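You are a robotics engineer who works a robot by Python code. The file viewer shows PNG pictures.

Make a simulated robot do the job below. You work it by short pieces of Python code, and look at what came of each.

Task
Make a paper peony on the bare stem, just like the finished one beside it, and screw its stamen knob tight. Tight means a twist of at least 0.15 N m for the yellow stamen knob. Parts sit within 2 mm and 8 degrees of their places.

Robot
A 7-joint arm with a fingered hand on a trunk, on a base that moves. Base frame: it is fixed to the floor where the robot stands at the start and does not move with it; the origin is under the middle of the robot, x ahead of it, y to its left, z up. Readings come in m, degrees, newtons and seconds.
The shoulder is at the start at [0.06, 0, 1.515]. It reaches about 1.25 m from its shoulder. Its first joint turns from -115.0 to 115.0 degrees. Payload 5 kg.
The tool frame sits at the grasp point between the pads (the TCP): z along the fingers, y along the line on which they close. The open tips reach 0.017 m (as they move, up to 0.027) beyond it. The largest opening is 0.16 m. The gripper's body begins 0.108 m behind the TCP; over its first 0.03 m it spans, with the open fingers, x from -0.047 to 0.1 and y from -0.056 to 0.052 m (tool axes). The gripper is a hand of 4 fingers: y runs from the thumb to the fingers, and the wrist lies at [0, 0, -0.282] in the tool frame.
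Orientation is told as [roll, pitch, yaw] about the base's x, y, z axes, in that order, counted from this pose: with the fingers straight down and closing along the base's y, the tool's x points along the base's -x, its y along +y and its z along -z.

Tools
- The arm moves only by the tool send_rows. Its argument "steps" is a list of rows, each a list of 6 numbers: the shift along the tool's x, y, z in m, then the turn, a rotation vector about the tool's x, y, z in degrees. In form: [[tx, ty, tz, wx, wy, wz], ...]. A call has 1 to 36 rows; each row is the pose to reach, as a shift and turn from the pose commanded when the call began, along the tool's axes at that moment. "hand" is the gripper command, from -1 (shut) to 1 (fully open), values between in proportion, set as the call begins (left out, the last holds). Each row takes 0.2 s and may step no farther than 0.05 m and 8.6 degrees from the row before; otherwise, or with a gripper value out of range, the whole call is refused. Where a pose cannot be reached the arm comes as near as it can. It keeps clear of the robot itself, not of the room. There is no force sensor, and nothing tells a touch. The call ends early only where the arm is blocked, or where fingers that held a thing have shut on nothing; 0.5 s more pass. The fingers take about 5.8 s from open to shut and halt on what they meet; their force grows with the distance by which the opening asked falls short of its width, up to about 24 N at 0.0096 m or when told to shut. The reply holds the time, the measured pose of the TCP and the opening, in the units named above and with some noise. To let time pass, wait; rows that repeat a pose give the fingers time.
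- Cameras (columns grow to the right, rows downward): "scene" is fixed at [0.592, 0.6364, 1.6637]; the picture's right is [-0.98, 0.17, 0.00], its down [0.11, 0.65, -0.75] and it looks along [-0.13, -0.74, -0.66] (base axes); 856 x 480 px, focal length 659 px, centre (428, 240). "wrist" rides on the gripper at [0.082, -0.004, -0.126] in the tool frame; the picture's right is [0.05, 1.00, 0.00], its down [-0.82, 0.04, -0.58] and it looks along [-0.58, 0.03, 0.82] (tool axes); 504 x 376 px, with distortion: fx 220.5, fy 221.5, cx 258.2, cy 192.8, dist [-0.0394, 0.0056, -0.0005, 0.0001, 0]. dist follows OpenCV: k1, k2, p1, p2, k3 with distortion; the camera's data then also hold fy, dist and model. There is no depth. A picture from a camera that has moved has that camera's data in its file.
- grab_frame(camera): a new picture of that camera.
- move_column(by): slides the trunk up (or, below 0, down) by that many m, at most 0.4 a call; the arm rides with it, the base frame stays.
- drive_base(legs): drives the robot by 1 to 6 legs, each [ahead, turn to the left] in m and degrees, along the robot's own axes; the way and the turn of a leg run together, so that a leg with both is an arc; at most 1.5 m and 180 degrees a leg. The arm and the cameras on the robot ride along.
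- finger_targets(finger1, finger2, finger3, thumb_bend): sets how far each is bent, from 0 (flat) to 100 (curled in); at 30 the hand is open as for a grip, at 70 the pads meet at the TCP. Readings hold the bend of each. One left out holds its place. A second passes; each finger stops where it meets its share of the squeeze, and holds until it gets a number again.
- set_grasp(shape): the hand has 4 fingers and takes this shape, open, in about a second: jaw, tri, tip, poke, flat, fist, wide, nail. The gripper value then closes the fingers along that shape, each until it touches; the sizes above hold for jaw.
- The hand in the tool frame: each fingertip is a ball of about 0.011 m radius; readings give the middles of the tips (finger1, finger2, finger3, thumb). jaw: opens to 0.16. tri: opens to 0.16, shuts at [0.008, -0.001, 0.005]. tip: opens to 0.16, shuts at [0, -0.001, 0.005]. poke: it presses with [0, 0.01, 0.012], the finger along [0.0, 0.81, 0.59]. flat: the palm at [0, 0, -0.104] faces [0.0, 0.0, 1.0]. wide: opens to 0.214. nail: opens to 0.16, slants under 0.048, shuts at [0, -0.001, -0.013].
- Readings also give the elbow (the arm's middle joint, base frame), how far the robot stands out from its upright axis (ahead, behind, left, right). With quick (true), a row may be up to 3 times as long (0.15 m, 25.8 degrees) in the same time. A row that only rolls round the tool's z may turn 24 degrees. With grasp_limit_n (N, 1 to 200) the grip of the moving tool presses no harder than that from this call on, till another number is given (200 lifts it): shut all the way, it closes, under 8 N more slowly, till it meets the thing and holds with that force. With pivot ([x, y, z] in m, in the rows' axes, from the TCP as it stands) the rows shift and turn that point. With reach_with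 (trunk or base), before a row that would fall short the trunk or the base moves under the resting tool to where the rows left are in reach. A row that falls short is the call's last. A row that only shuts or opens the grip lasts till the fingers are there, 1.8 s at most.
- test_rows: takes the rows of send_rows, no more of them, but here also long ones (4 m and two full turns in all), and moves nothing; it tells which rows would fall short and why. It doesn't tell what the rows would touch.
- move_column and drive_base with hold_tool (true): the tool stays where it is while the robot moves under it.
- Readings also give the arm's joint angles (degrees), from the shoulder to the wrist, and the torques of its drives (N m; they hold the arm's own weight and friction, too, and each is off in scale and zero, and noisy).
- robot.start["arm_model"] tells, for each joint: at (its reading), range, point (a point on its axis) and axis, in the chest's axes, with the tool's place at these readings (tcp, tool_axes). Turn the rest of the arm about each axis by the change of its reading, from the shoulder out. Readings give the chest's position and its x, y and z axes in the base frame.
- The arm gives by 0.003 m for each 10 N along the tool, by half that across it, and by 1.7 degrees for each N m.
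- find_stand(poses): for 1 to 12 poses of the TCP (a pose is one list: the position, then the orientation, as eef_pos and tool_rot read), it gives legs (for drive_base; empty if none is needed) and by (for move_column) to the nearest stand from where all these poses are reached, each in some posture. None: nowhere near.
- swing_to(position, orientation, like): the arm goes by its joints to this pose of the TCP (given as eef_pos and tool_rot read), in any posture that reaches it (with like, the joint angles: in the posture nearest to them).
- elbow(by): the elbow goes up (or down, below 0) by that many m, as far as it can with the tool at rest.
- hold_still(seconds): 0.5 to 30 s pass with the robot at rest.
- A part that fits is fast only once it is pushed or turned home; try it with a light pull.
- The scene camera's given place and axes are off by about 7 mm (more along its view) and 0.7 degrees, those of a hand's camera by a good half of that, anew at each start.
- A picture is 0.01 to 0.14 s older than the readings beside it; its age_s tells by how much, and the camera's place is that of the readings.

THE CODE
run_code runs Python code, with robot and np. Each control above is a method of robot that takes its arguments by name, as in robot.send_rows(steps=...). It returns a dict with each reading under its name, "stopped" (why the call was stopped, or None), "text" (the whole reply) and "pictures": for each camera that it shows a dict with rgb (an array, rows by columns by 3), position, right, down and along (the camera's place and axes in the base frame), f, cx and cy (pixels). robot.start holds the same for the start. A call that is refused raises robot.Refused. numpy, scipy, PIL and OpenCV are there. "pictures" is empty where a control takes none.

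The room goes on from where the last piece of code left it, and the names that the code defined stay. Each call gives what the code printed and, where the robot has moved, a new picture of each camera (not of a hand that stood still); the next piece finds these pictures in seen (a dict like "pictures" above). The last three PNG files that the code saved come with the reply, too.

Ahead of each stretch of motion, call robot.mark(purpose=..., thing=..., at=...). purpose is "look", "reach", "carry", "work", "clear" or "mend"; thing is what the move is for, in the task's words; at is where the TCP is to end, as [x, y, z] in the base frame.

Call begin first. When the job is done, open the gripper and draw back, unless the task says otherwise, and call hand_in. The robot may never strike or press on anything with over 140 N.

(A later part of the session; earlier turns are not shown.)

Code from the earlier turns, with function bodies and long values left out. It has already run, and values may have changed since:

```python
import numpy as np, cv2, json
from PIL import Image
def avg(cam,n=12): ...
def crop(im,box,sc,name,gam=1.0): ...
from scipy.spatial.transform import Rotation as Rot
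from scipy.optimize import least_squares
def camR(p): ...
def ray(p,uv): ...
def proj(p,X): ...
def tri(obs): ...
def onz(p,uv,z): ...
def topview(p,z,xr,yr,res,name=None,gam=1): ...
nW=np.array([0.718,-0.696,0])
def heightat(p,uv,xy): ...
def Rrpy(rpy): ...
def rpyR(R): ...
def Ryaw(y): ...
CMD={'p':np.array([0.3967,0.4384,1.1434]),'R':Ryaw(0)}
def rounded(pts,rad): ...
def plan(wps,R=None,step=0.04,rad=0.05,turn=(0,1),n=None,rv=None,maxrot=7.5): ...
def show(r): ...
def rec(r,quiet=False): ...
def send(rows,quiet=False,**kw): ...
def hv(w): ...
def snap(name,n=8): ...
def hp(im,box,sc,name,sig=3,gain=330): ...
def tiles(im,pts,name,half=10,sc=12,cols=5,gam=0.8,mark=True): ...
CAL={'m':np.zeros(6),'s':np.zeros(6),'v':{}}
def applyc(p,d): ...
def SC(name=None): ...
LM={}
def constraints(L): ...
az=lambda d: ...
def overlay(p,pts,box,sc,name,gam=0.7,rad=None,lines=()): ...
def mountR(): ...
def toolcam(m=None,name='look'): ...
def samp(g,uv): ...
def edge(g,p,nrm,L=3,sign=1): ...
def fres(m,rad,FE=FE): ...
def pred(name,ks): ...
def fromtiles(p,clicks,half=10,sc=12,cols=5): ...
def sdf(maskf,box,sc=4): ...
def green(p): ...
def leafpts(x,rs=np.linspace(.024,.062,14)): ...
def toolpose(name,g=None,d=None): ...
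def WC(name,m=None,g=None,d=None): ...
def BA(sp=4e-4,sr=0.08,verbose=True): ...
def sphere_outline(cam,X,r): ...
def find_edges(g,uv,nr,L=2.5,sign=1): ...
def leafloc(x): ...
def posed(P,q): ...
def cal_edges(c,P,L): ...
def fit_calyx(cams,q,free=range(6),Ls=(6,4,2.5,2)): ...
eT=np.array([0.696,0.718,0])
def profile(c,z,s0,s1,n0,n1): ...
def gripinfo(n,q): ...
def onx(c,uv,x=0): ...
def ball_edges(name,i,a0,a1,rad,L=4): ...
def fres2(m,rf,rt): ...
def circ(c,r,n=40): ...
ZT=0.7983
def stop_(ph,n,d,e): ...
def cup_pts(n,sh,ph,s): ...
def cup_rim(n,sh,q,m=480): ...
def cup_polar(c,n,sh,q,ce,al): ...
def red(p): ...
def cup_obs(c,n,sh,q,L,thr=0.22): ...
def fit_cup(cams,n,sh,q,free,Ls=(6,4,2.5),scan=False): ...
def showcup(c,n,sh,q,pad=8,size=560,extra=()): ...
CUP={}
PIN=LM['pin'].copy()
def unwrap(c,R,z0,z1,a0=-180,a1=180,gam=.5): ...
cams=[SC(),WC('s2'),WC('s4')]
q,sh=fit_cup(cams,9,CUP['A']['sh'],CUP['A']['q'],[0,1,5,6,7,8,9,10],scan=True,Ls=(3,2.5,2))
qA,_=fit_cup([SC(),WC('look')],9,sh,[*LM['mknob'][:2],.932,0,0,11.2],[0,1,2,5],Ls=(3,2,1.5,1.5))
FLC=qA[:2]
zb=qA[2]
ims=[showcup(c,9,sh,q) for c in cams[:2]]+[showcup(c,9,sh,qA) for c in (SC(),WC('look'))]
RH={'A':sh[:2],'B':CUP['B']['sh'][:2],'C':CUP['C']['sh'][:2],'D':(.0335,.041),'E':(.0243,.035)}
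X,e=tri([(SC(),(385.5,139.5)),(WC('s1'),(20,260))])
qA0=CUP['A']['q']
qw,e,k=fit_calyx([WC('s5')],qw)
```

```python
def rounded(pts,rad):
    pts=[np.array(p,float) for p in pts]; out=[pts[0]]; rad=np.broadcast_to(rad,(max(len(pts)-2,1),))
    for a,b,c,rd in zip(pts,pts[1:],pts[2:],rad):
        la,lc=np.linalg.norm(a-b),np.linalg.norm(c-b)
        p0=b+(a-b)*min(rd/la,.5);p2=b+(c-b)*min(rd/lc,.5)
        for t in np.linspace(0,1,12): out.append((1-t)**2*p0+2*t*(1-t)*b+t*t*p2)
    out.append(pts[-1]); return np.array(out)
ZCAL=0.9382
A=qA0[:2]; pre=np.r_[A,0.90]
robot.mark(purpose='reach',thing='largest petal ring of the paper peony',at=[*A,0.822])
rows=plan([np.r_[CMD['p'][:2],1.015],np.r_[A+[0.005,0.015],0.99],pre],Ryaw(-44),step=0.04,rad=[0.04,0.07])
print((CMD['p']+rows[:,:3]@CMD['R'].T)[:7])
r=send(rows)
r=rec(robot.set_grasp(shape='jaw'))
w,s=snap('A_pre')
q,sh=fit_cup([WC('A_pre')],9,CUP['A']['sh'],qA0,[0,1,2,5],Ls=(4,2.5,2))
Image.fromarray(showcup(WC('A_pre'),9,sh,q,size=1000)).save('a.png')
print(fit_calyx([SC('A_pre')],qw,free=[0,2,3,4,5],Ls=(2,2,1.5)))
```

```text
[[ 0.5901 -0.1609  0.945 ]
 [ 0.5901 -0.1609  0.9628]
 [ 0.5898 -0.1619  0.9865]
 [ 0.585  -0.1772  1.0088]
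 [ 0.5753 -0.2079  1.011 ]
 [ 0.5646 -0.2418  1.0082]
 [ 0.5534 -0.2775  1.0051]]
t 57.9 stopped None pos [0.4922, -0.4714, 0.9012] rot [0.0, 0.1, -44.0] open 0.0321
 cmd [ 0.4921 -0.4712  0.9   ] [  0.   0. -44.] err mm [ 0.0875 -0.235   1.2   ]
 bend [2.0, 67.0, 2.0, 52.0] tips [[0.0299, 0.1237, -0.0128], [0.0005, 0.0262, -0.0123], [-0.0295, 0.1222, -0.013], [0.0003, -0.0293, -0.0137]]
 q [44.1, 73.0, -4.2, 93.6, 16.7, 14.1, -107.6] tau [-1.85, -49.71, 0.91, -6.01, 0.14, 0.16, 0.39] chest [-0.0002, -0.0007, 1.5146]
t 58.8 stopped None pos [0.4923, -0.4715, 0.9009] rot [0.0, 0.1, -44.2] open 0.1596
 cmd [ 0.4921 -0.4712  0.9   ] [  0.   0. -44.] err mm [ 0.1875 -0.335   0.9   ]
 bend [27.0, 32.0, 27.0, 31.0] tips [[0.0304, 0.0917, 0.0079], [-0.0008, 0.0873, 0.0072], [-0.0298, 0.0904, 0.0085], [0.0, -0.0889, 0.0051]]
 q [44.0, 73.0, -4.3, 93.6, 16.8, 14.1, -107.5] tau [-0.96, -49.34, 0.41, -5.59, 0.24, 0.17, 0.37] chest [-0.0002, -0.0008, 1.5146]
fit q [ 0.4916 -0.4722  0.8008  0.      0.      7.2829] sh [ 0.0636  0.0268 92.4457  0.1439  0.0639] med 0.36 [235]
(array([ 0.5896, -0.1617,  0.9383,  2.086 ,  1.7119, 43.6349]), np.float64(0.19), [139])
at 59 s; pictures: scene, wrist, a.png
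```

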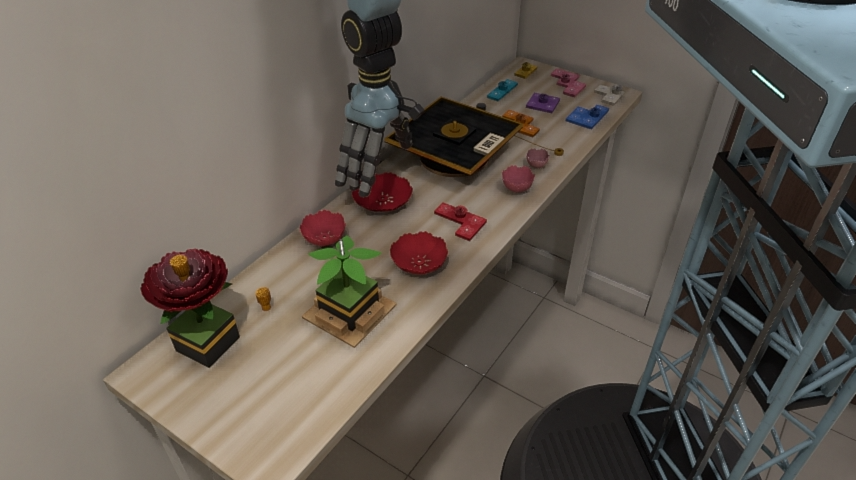

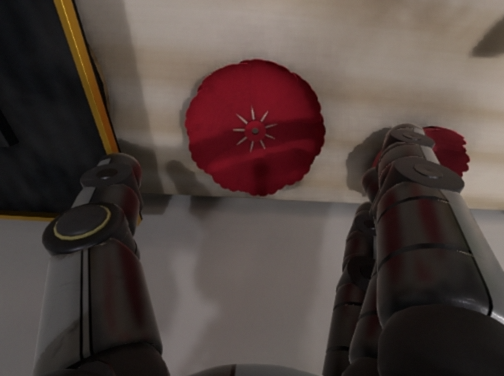

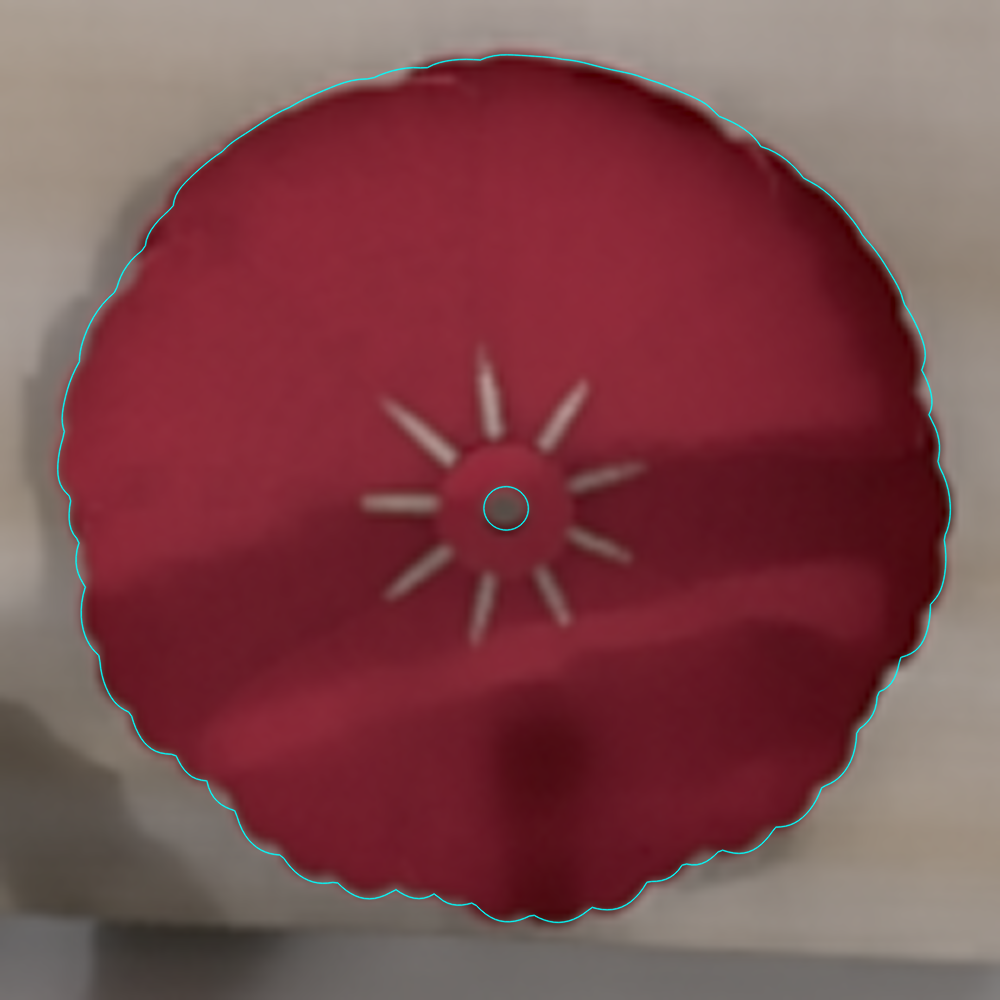

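```python
q,sh=fit_cup([SC(),WC('s2'),WC('A_pre')],9,CUP['A']['sh'],qA0,[0,1,5,6,7,8,9,10],Ls=(3,2)); CUP['A']=dict(n=9,q=q,sh=sh)
q,_=fit_cup([WC('A_pre')],9,sh,q,[0,1,5],Ls=(2,))
tgt=np.r_[q[:2],0.8225]
r=send(plan([tgt],step=0.018),hand=hv(0.142))
w,s=snap('A_low')
qlow,_=fit_cup([WC('A_low')],9,sh,q,[0,1,2,3,4,5],Ls=(3,2))
Image.fromarray(showcup(WC('A_low'),9,sh,qlow,size=1000,pad=40)).save('a.png')
```

```text
fit q [ 0.4925 -0.4731  0.7983  0.      0.      6.9446] sh [ 0.0647  0.0251 91.2147  0.1398  0.0617] med 0.37 [238, 130, 236]
fit q [ 0.4926 -0.4732  0.7983  0.      0.      7.0509] sh [ 0.0647  0.0251 91.2147  0.1398  0.0617] med 0.41 [235]
t 60.6 stopped None pos [0.4936, -0.4727, 0.8236] rot [0.0, 0.1, -44.2] open 0.1402
 cmd [ 0.4926 -0.4732  0.8225] [  0.   0. -44.] err mm [0.9807 0.4521 1.1   ]
 bend [35.0, 35.0, 35.0, 35.0] tips [[0.0299, 0.081, 0.0059], [-0.0004, 0.0798, 0.0061], [-0.0301, 0.0813, 0.0064], [-0.0001, -0.0828, 0.0044]]
 q [44.8, 81.6, -3.6, 86.0, 15.7, 13.1, -106.4] tau [-0.62, -49.5, 1.35, -5.66, 0.13, 0.11, 0.51] chest [-0.0002, -0.0008, 1.5146]
fit q [ 0.4926 -0.4724  0.7984  0.1465 -0.153   7.0409] sh [ 0.0647  0.0251 91.2147  0.1398  0.0617] med 0.52 [208]
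at 61 s; pictures: scene, wrist, a.png
```

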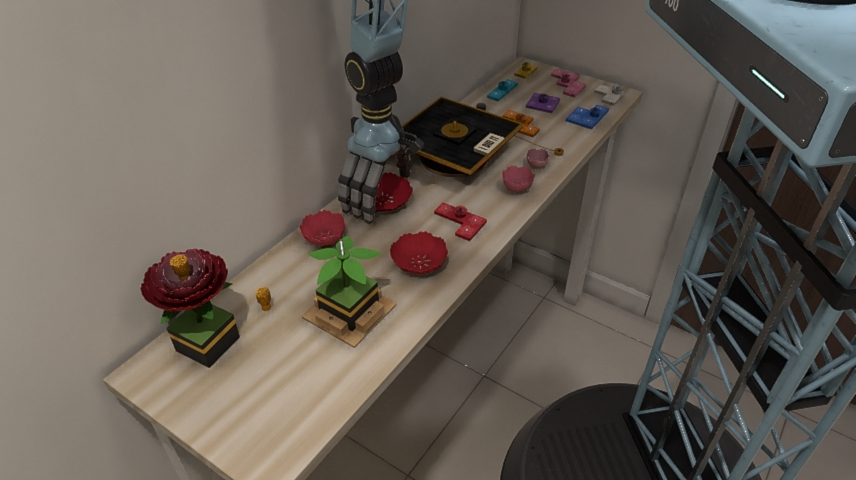

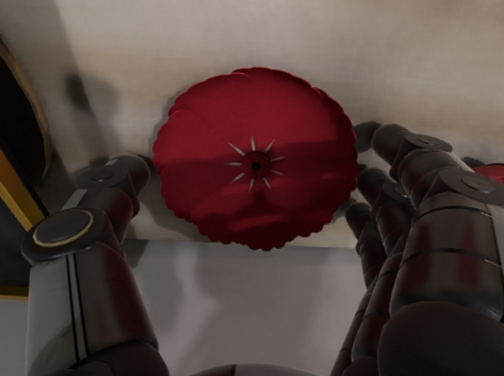

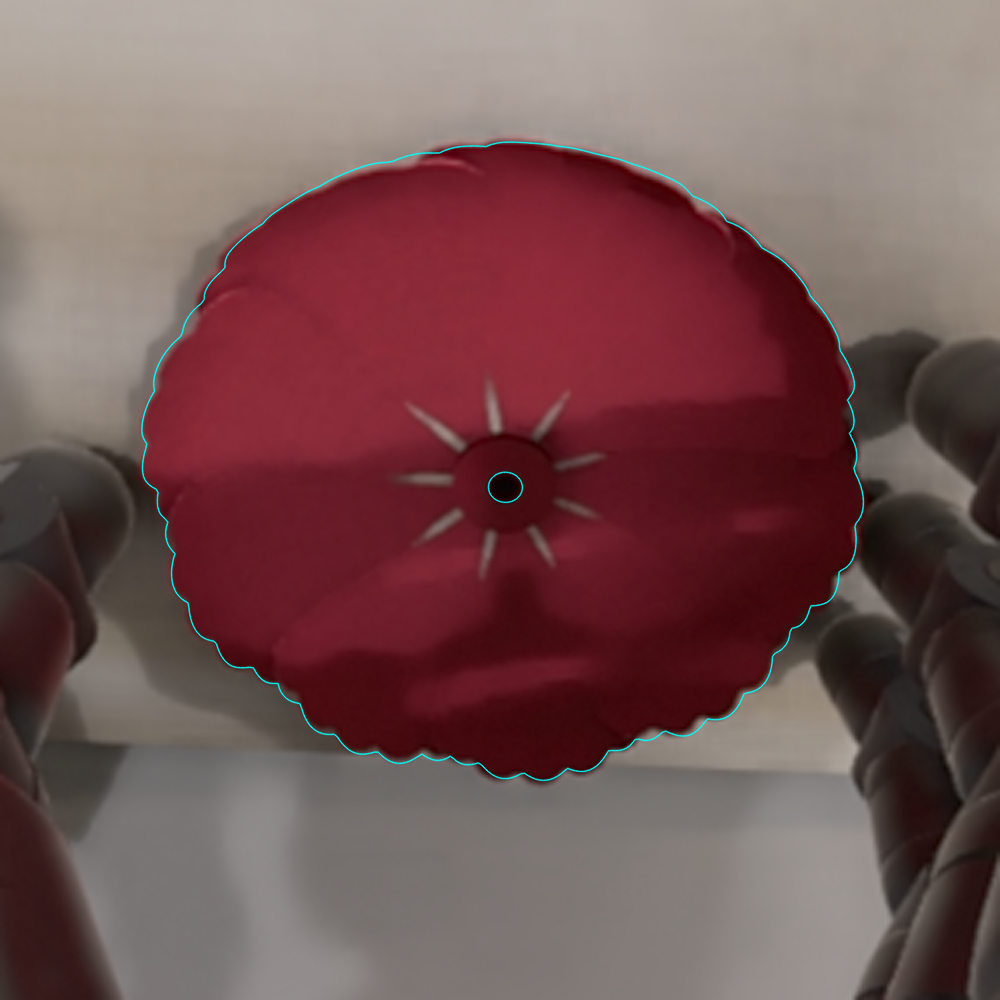

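```python
r=send([[0,0,.0012,0,0,0],[0,0,.0025,0,0,0],[0,0,.0025,0,0,0]],hand=-1,grasp_limit_n=5)
w,s=snap('A_grip')
qg,_=fit_cup([WC('A_grip')],9,sh,qlow,[0,1,2,3,4,5],Ls=(5,3,2))
Image.fromarray(showcup(WC('A_grip'),9,sh,qg,size=1000,pad=40)).save('a.png')
```

```text
t 61.7 stopped None pos [0.4919, -0.4736, 0.8211] rot [0.0, 0.1, -44.2] open 0.1215
 cmd [ 0.4926 -0.4732  0.82  ] [  0.   0. -44.] err mm [-0.7193 -0.4479  1.1   ]
 bend [42.0, 38.0, 42.0, 38.0] tips [[0.0295, 0.0658, 0.0057], [-0.0004, 0.0739, 0.006], [-0.0298, 0.0656, 0.006], [-0.0007, -0.0805, 0.0038]]
 q [44.7, 81.8, -3.6, 85.8, 15.7, 12.9, -106.3] tau [-0.76, -49.12, 1.1, -5.99, 0.17, 0.2, 0.41] chest [-0.0002, -0.0008, 1.5146]
fit q [ 0.4918 -0.4726  0.7995  1.6559 -1.5651  8.2997] sh [ 0.0647  0.0251 91.2147  0.1398  0.0617] med 0.53 [187]
at 62 s; pictures: scene, wrist, a.png
```

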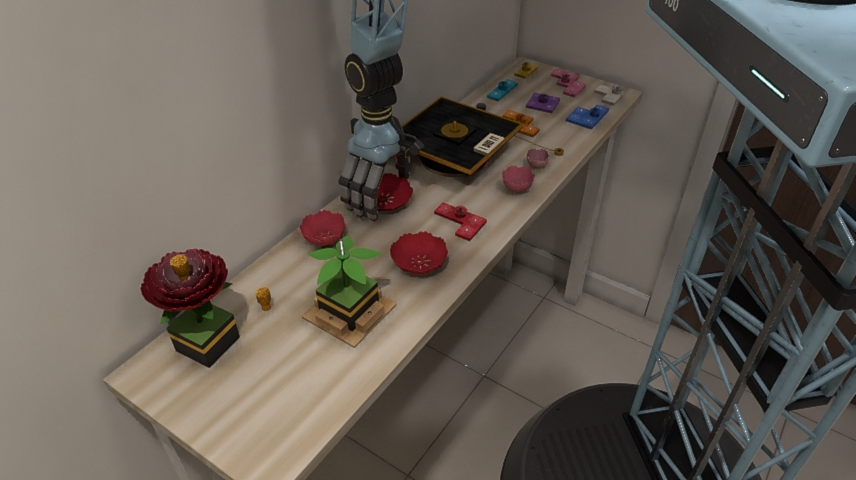

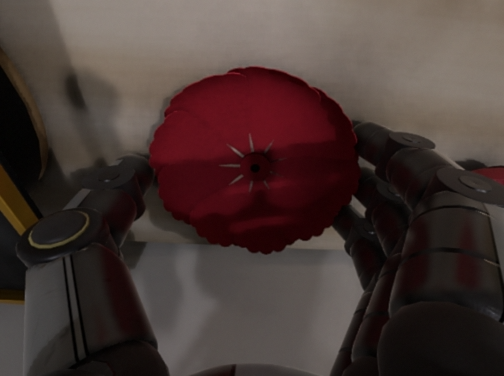

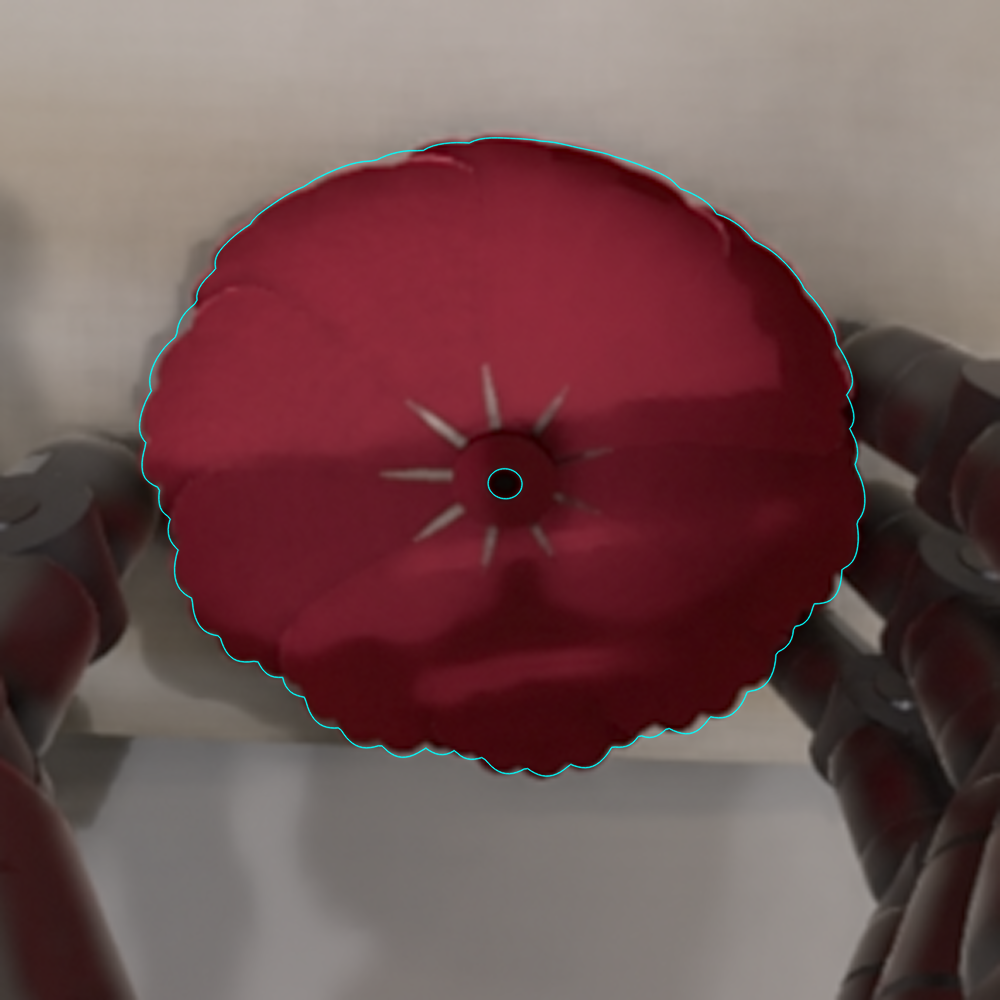

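```python
robot.mark(purpose='carry',thing='largest petal ring of the paper peony',at=[PIN[0],PIN[1],0.96])
r=send([[0,0,-z,0,0,0] for z in (0.0005,0.002,0.006,0.012,0.02)])
w,s=snap('A_lift')
ql,_=fit_cup([WC('A_lift')],9,sh,qg+[0,0,.02,0,0,0],[0,1,2,3,4,5],Ls=(5,3,2))
Image.fromarray(showcup(WC('A_lift'),9,sh,ql,size=1000,pad=40)).save('a.png')
```

```text
t 63.1 stopped None pos [0.493, -0.4733, 0.8396] rot [0.0, 0.0, -44.2] open 0.1097
 cmd [ 0.4926 -0.4732  0.84  ] [  0.   0. -44.] err mm [ 0.3807 -0.1479 -0.4   ]
 bend [44.0, 41.0, 46.0, 40.0] tips [[0.0295, 0.0621, 0.0057], [-0.0002, 0.0686, 0.0062], [-0.0299, 0.0572, 0.006], [-0.0002, -0.0773, 0.0041]]
 q [44.8, 79.6, -3.5, 87.8, 15.3, 13.1, -106.2] tau [-1.39, -47.62, 0.74, -6.0, 0.14, 0.29, 0.54] chest [-0.0003, -0.0006, 1.5146]
fit q [ 0.4925 -0.47    0.8233  2.8707 -4.4784 10.0804] sh [ 0.0647  0.0251 91.2147  0.1398  0.0617] med 0.48 [160]
at 63 s; pictures: scene, wrist, a.png
```

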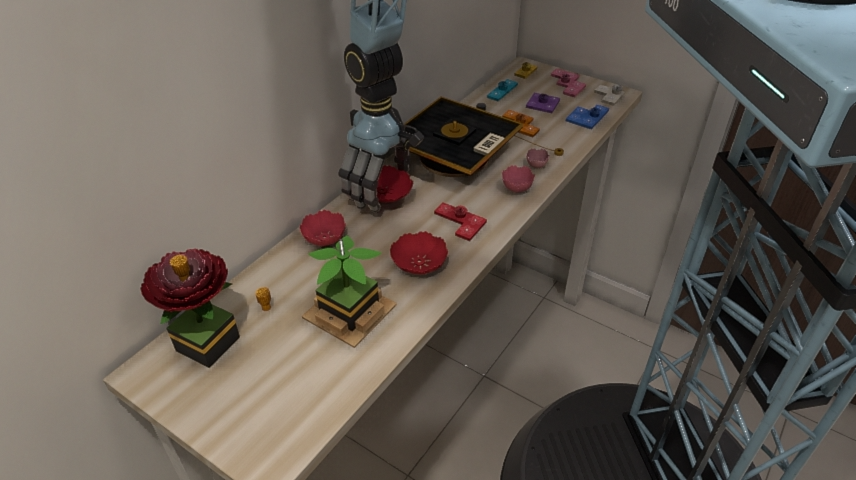

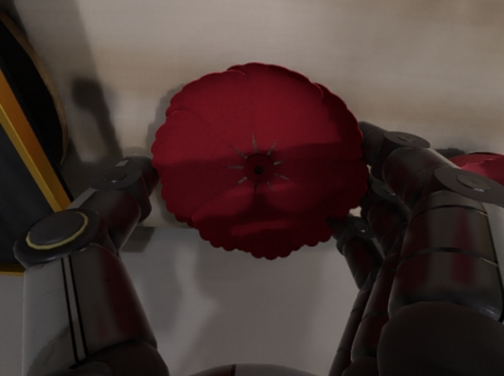

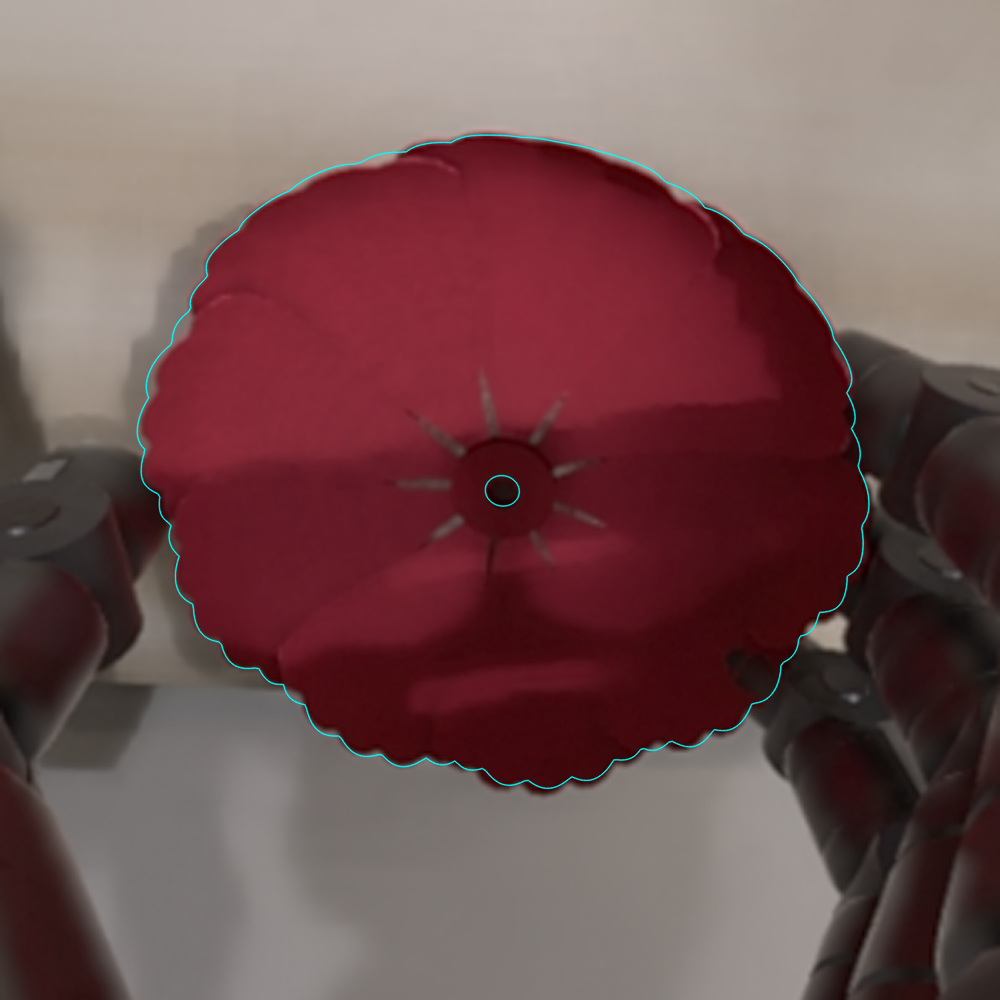

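```python
r=send(plan([CMD['p']+[0,0,.035]],n=5))
w,s=snap('A_lift2')
ql,_=fit_cup([WC('A_lift2')],9,sh,ql+[0,0,.035,0,0,0],[0,1,2,3,4,5],Ls=(5,3,2))
Image.fromarray(showcup(WC('A_lift2'),9,sh,ql,size=1000,pad=40)).save('a.png')
crop(s['rgbf'],(330,120,440,220),9,'b.png',.6)
```

```text
t 64.6 stopped None pos [0.491, -0.4756, 0.8762] rot [0.0, 0.1, -44.2] open 0.1097
 cmd [ 0.4926 -0.4732  0.875 ] [  0.   0. -44.] err mm [-1.6193 -2.4479  1.2   ]
 bend [44.0, 41.0, 46.0, 40.0] tips [[0.0295, 0.0621, 0.0057], [-0.0002, 0.0686, 0.0062], [-0.0299, 0.0572, 0.006], [-0.0002, -0.0773, 0.0041]]
 q [44.2, 75.9, -4.2, 90.9, 17.1, 13.9, -107.7] tau [-1.21, -48.31, 0.25, -6.47, 0.16, 0.24, 0.57] chest [-0.0003, -0.0009, 1.5146]
fit q [ 0.4927 -0.4696  0.8591  3.5168 -5.1714 10.2411] sh [ 0.0647  0.0251 91.2147  0.1398  0.0617] med 0.55 [176]
at 65 s; pictures: scene, wrist, a.png, b.png
```

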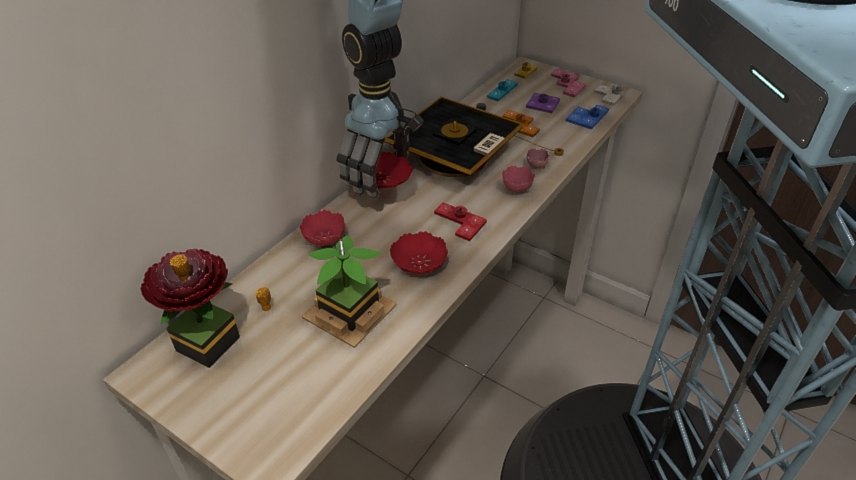

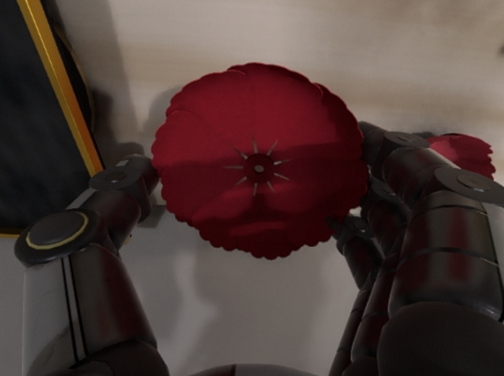

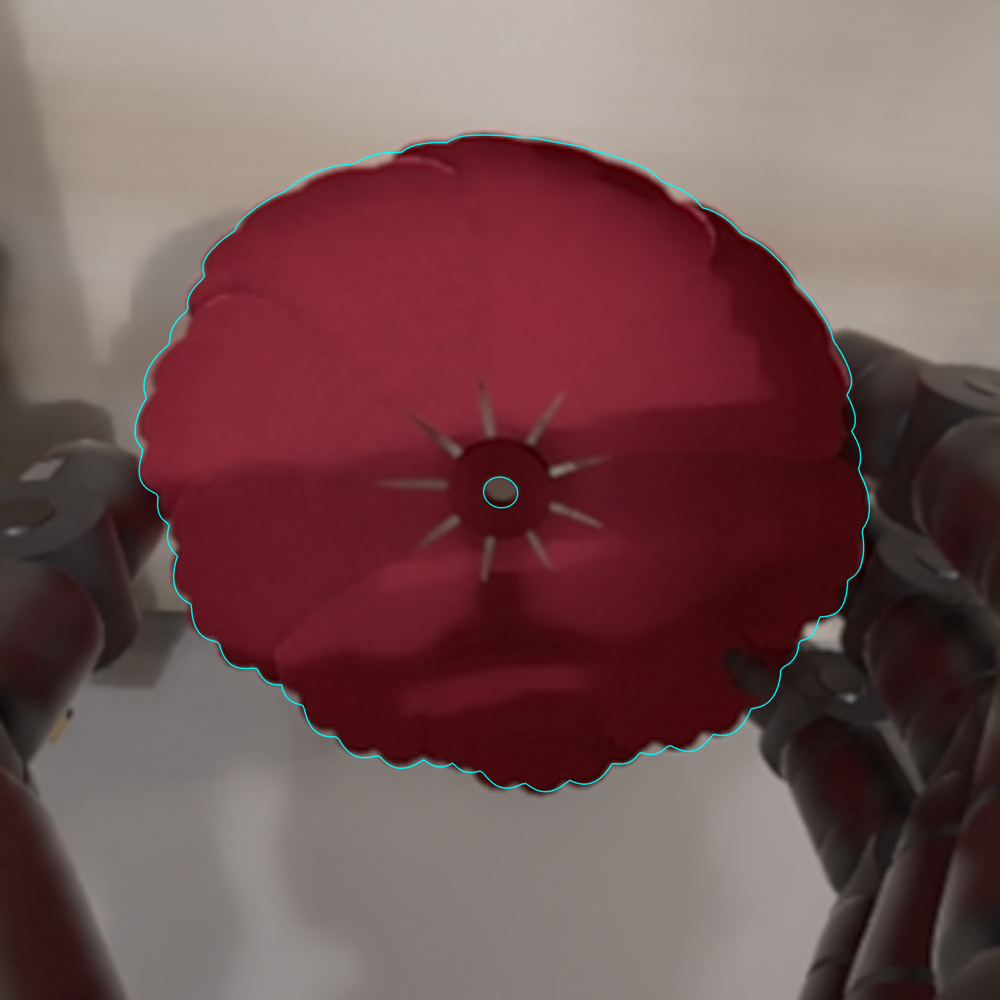

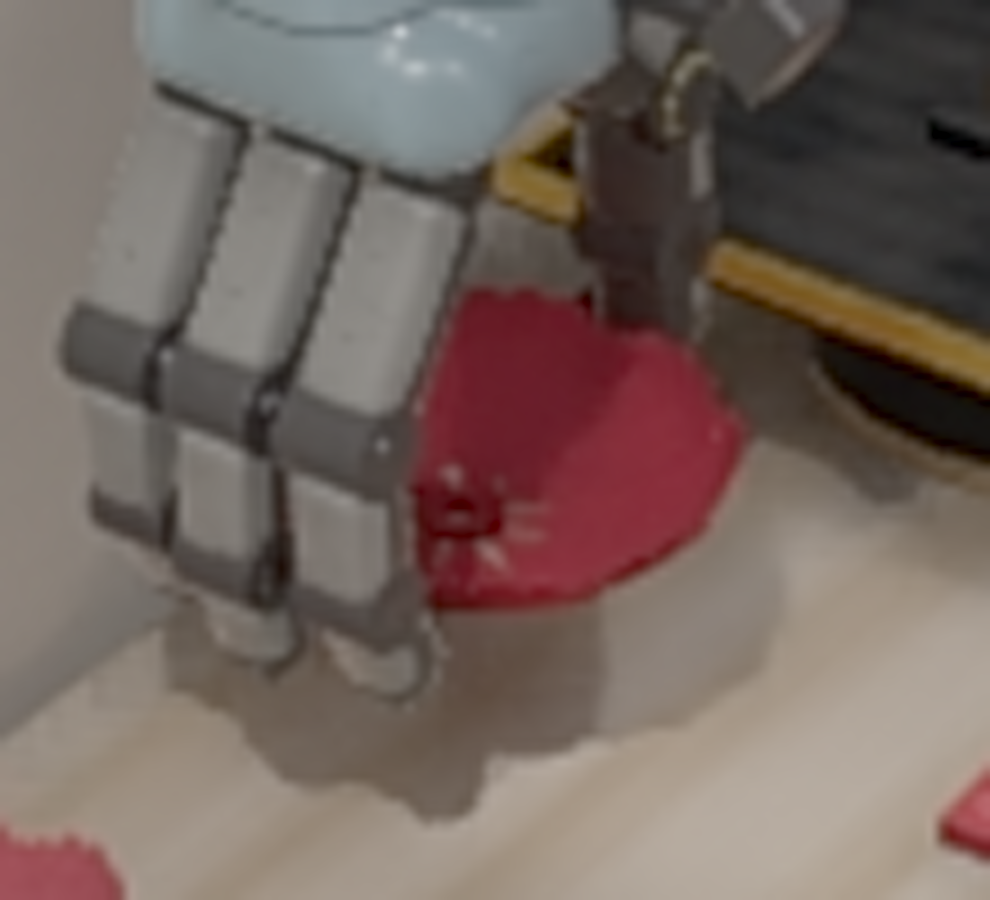

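```python
def cup_pts(n,sh,ph,s):
    R,H,th,d,e,tw,ka,pw=list(sh)+[0,0,.46][len(sh)-5:]; th=np.radians(th); u=((ph*n/(2*np.pi)+.5)%1-.5)*2
    ss=s*(1-d*u*u-e*(1-np.abs(np.cos(np.pi*u/pw))))
    rho=.010+(R-.010)*np.sin(th*ss)/np.sin(th)+ss*(tw*u*np.clip((1-abs(u))*8,0,1)-ka*u*u); z=0.001+(H-.001)*(1-np.cos(th*ss))/(1-np.cos(th))
    return np.stack([rho*np.cos(ph),rho*np.sin(ph),z],-1)
HH=0.0032
def fit_cup(cams,n,sh,q,free,Ls=(6,4,2.5),scan=False,holes=(),hw=8):
    sh=list(sh)+[0,0,.46][len(sh)-5:]
    x=np.r_[q,sh].astype(float); free=list(free); sc=np.array([1e-3]*3+[1]*3+[1e-3,1e-3,3,.02,.01,5e-4,5e-4,.01])
    for it,L in enumerate(Ls):
        O=[cup_obs(c,n,x[6:],x[:6],L) for c in cams]
        def full(xx): return np.concatenate([cup_polar(c,n,xx[6:],xx[:6],ce,al)-ro for c,(ce,al,ro) in zip(cams,O)]+[np.repeat(proj(c,posed(np.array([0,0,HH]),xx[:6]))[0]-uv,hw*hw) for c,uv in holes])
        if scan and it<2:
            cs=[]; ps=np.arange(0,360/n,2.)
            for ph in ps: xx=x.copy(); xx[5]=ph; cs.append(np.log1p(full(xx)**2).sum())
            x[5]=ps[np.argmin(cs)]
        x0=x.copy()
        def f(z): xx=x0.copy(); xx[free]+=(z-1)*sc[free]; return full(xx)
        sol=least_squares(f,np.ones(len(free)),loss='cauchy',f_scale=L/6,max_nfev=15); x[free]+=(sol.x-1)*sc[free]
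    print('fit q',x[:6],('sh '+str(x[6:])) if max(free)>5 else '','med',np.median(abs(sol.fun[:sum(len(o[1]) for o in O)])).round(2),[len(o[1]) for o in O],[(proj(c,posed(np.array([0,0,HH]),x[:6]))[0]-uv).round(2) for c,uv in holes])
    return x[:6],x[6:]
ALL=[0,1,2,3,4,5]; SHP=list(range(6,14))
q,sh=fit_cup([SC(),WC('A_pre'),WC('A_low')],9,CUP['A']['sh'],CUP['A']['q'],[0,1,5]+SHP,Ls=(3,2,2))
q,sh=fit_cup([WC('A_low')],9,sh,q,[0,1,5]+SHP,Ls=(2,2)); CUP['A']=dict(n=9,q=q,sh=sh)
ql,_=fit_cup([WC('A_lift2')],9,sh,ql,ALL,Ls=(3,2,2))
Image.fromarray(np.hstack([showcup(WC('A_low'),9,sh,q,size=700),showcup(WC('A_lift2'),9,sh,ql,size=700)])).save('a.png')
def holetile(c,q,half=14,sc=16,gam=.5,extra=()):
    u=proj(c,posed(np.array([0,0,HH]),q))[0]; a=np.round(u).astype(int)-half
    print('origin',a,'pred',u)
    L=[posed(circ([0,0,HH],.0036),q),posed(circ([0,0,HH],.011),q)]+list(extra)
    return np.vstack([overlay(c,[],(*a,*(a+2*half)),sc,None,gam=gam,lines=L),overlay(c,[],(*a,*(a+2*half)),sc,None,gam=gam)])
Image.fromarray(np.hstack([holetile(WC('A_low'),q),holetile(WC('A_lift2'),ql)])).save('b.png')
```

```text
fit q [ 0.4928 -0.4731  0.7983  0.      0.      6.4621] sh [ 0.065   0.0246 88.925   0.1283  0.0658  0.001  -0.0003  0.506 ] med 0.35 [238, 240, 225] []
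fit q [ 0.4811 -0.4621  0.7983  0.      0.      6.6512] sh [ 0.0517  0.0494 64.8585  0.0497  0.0226  0.0007 -0.0003  0.5019] med 0.34 [227] []
fit q [ 0.4937 -0.4683  0.8583  3.1438 -4.9672 10.3404]  med 0.01 [2] []
origin [243 132] pred [256.6148 146.1938]
origin [247 155] pred [261.4534 168.9891]
at 65 s; pictures: a.png, b.png
```

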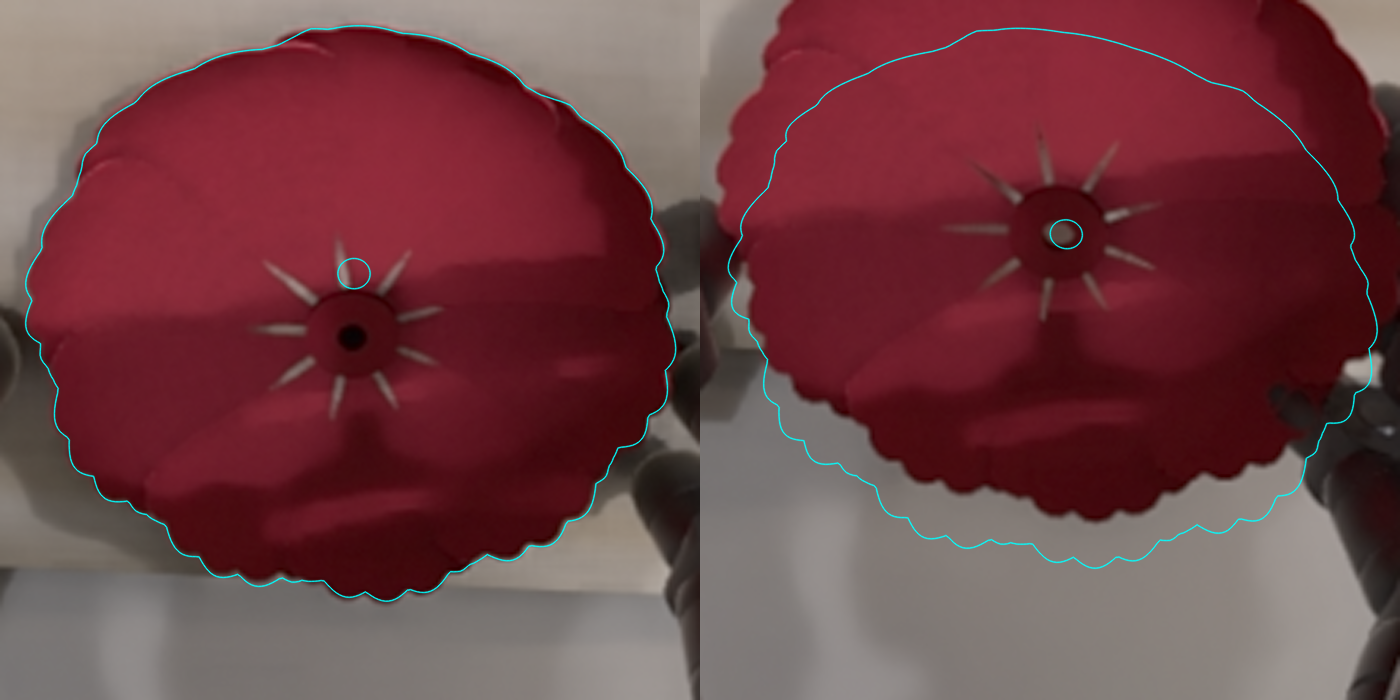

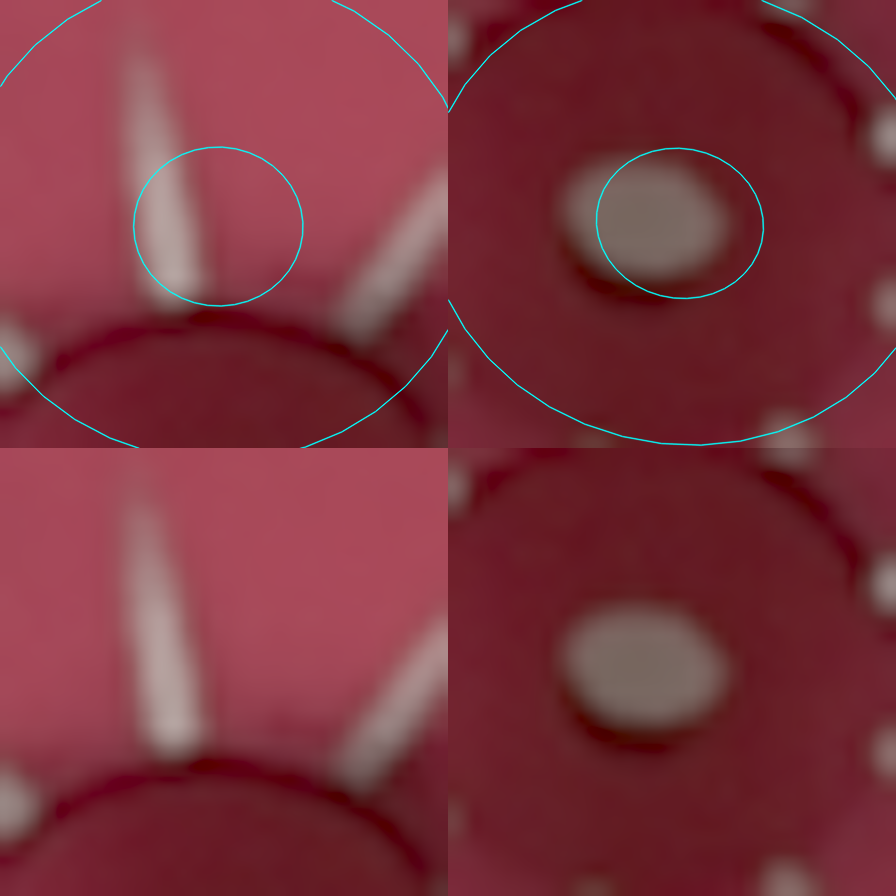

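```python
sh=np.array([0.065,0.0246,88.9,.1283,.0658,.001,-.0003,.506]); q=np.array([.4926,-.4724,ZT,0,0,6.5])
def darkhole(c,q):
    u=proj(c,posed(np.array([0,0,HH]),q))[0]
    for it in range(3):
        uv=proj(c,posed(circ([0,0,HH],.0035)[:-1],q)); uv+=u-uv.mean(0); nr=uv-u; nr/=np.linalg.norm(nr,axis=1,keepdims=True)
        e,mx,ok=find_edges(c['rgbf']@[.3,.59,.11],uv,nr,2.5,1)
        s_=least_squares(lambda z:(((e-uv-z[:2])*nr).sum(1)-z[2])[ok],[0,0,0],loss='cauchy',f_scale=.3); u=u+s_.x[:2]
    return u,s_.x[2]
hl,dr=darkhole(WC('A_low'),q); print(hl,dr)
c=WC('A_low'); q,sh=fit_cup([c],9,sh,q,[0,1,5]+SHP,Ls=(2,2),holes=[(c,hl)]); CUP['A']=dict(n=9,q=q,sh=sh)
c2=WC('A_lift2'); ql,_=fit_cup([c2],9,sh,[.4927,-.4696,.8591,3.5,-5.2,10.2],ALL,Ls=(3,2,2),holes=[(c2,np.array([259.3,169.4]))])
Image.fromarray(np.hstack([showcup(WC('A_low'),9,sh,q,size=700),showcup(WC('A_lift2'),9,sh,ql,size=700)])).save('a.png')
Image.fromarray(np.hstack([holetile(WC('A_low'),q,half=18,sc=12),holetile(WC('A_lift2'),ql,half=18,sc=12)])).save('b.png')
```

```text
[256.1892 166.6189] -0.08293796870225617
fit q [ 0.4927 -0.4727  0.7983  0.      0.      6.5504] sh [ 0.0648  0.0251 87.9636  0.1222  0.0653  0.001  -0.0003  0.5036] med 0.36 [225] [array([ 0.02, -0.  ])]
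fit q [ 0.493  -0.4697  0.8583  3.5411 -5.3225  9.1172]  med 0.34 [191] [array([-0.1 ,  0.16])]
origin [238 149] pred [256.2105 166.6169]
origin [241 152] pred [259.2017 169.5571]
at 65 s; pictures: a.png, b.png
```

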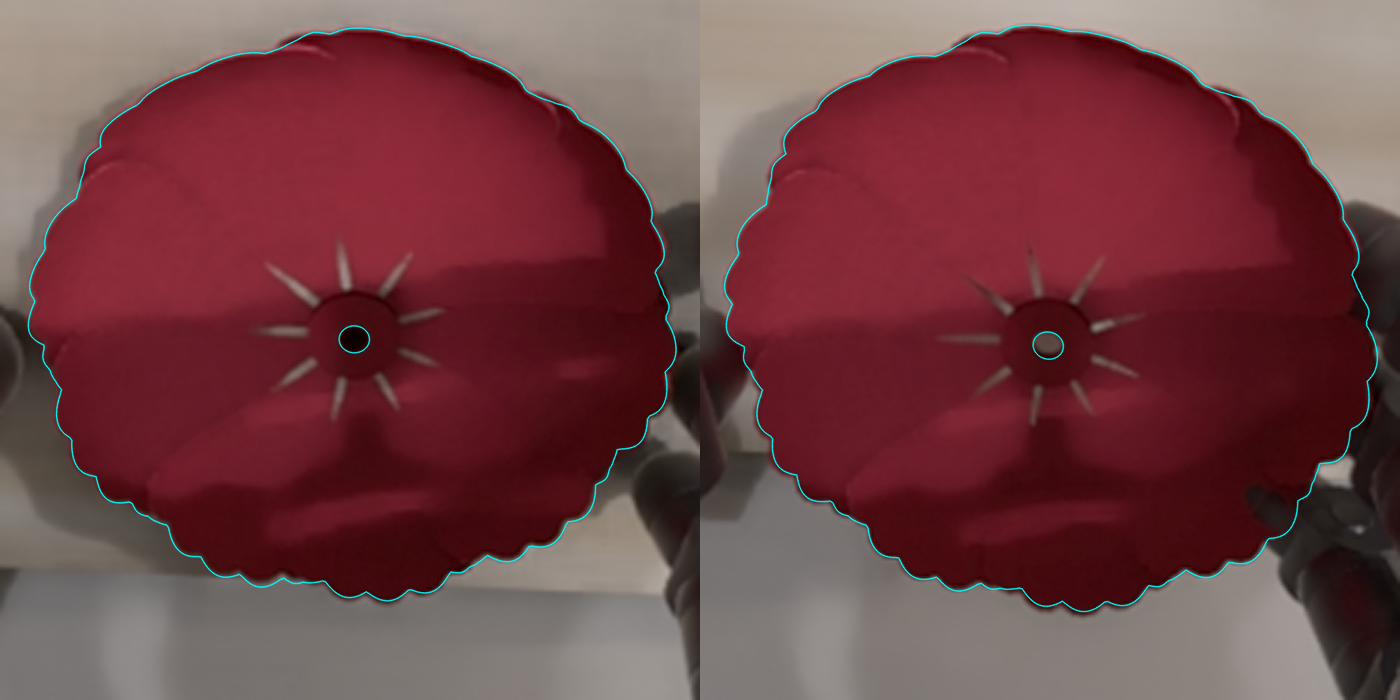

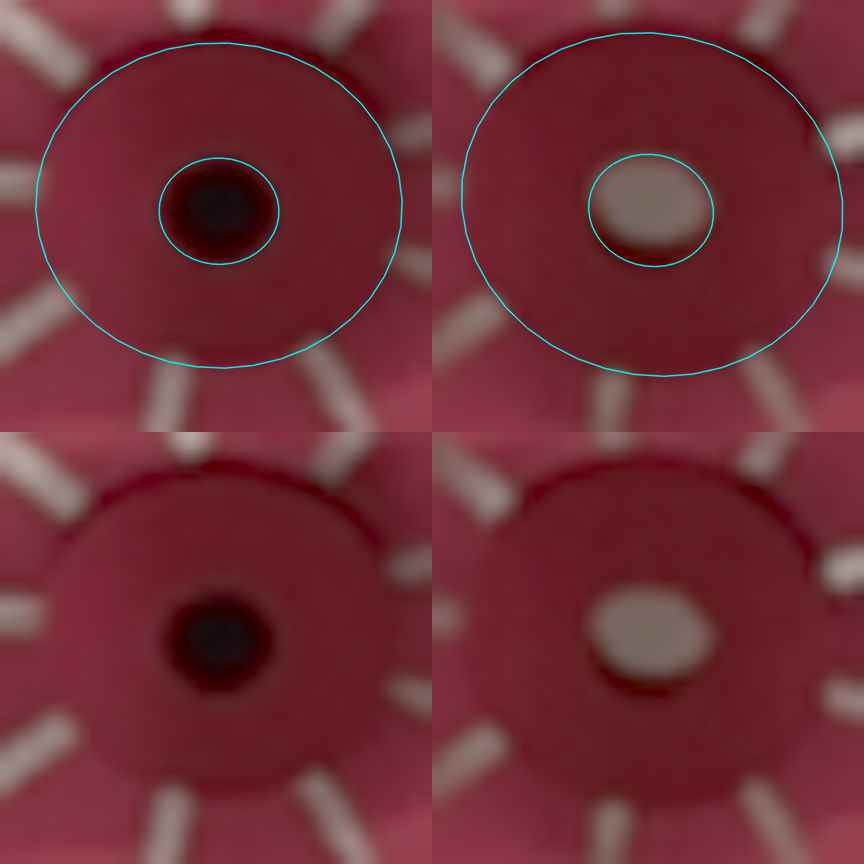

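```python
def qR(q): return (Rot.from_euler('xy',q[3:5],degrees=True)*Rot.from_euler('z',q[5],degrees=True)).as_matrix()
def Rq(R): a=Rot.from_matrix(R).as_euler('zxy',degrees=True); return np.array([a[1],a[2],a[0]])
def inhand(name,q): tp,tR=toolpose(name); return (q[:3]-tp)@tR,tR.T@qR(q)
def fromhand(name,h): tp,tR=toolpose(name); return np.r_[tp+tR@h[0],Rq(tR@h[1])]
def placepose(h,xyz,phase):
    tR=qR([0,0,0,0,0,phase])@h[1].T; return np.array(xyz)-tR@h[0],Rot.from_rotvec(-CAL['g']).as_matrix()@tR
hA=inhand('A_lift2',ql); print(hA[0])
pp,pR=placepose(hA,PIN+[0,0,.003],5.5); print(pp,rpyR(pR))
rows=plan([CMD['p']+[0,0.01,0.13],pp+[0,0,0.028],pp],pR,step=0.032,rad=[0.08,0.03],turn=(.2,.85))
print(robot.test_rows(steps=rows.tolist())['text'])
r=send(rows)
w,s=snap('A_over',12)
c=WC('A_over'); qo,_=fit_cup([c],9,sh,fromhand('A_over',hA),ALL,Ls=(4,2,2))
Image.fromarray(holetile(c,qo,extra=[circ(PIN,.0025)])).save('a.png')
Image.fromarray(np.hstack([showcup(c,9,sh,qo,size=700),showcup(SC('A_over'),9,sh,qo,size=700)])).save('b.png')
p=pred('A_over',['TR','TN','PN','PR','s2','Bh']); tiles(w['rgbf'],p,'c.png')
```

```text
[0.0021 0.0028 0.0167]
[ 0.5912 -0.1645  0.9893] [ -6.2409   1.3593 -47.8617]
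every row is in reach
fingertips at the last pose, as now bent (base frame): [[0.616, -0.102, 0.979], [0.642, -0.119, 0.977], [0.654, -0.149, 0.978], [0.535, -0.216, 0.995]]
t 68.8 stopped None pos [0.5918, -0.1658, 0.9909] rot [-6.2, 1.3, -47.7] open 0.1097
 cmd [ 0.5912 -0.1645  0.9893] [ -6.2409   1.3593 -47.8617] err mm [ 0.612  -1.3345  1.5638]
 bend [44.0, 41.0, 46.0, 40.0] tips [[0.0295, 0.0621, 0.0057], [-0.0002, 0.0686, 0.0062], [-0.0299, 0.0572, 0.006], [-0.0002, -0.0773, 0.0041]]
 q [4.2, 62.2, -12.6, 109.1, 27.0, 15.7, -79.5] tau [-1.08, -43.83, -1.29, -5.41, 0.03, 0.22, 0.46] chest [-0.0002, -0.0004, 1.5149]
fit q [ 0.5901 -0.1621  0.9729 -0.0944  0.1211  5.4931]  med 0.33 [185] []
origin [245 156] pred [258.8863 169.8633]
at 69 s; pictures: scene, wrist, a.png, b.png, c.png
```

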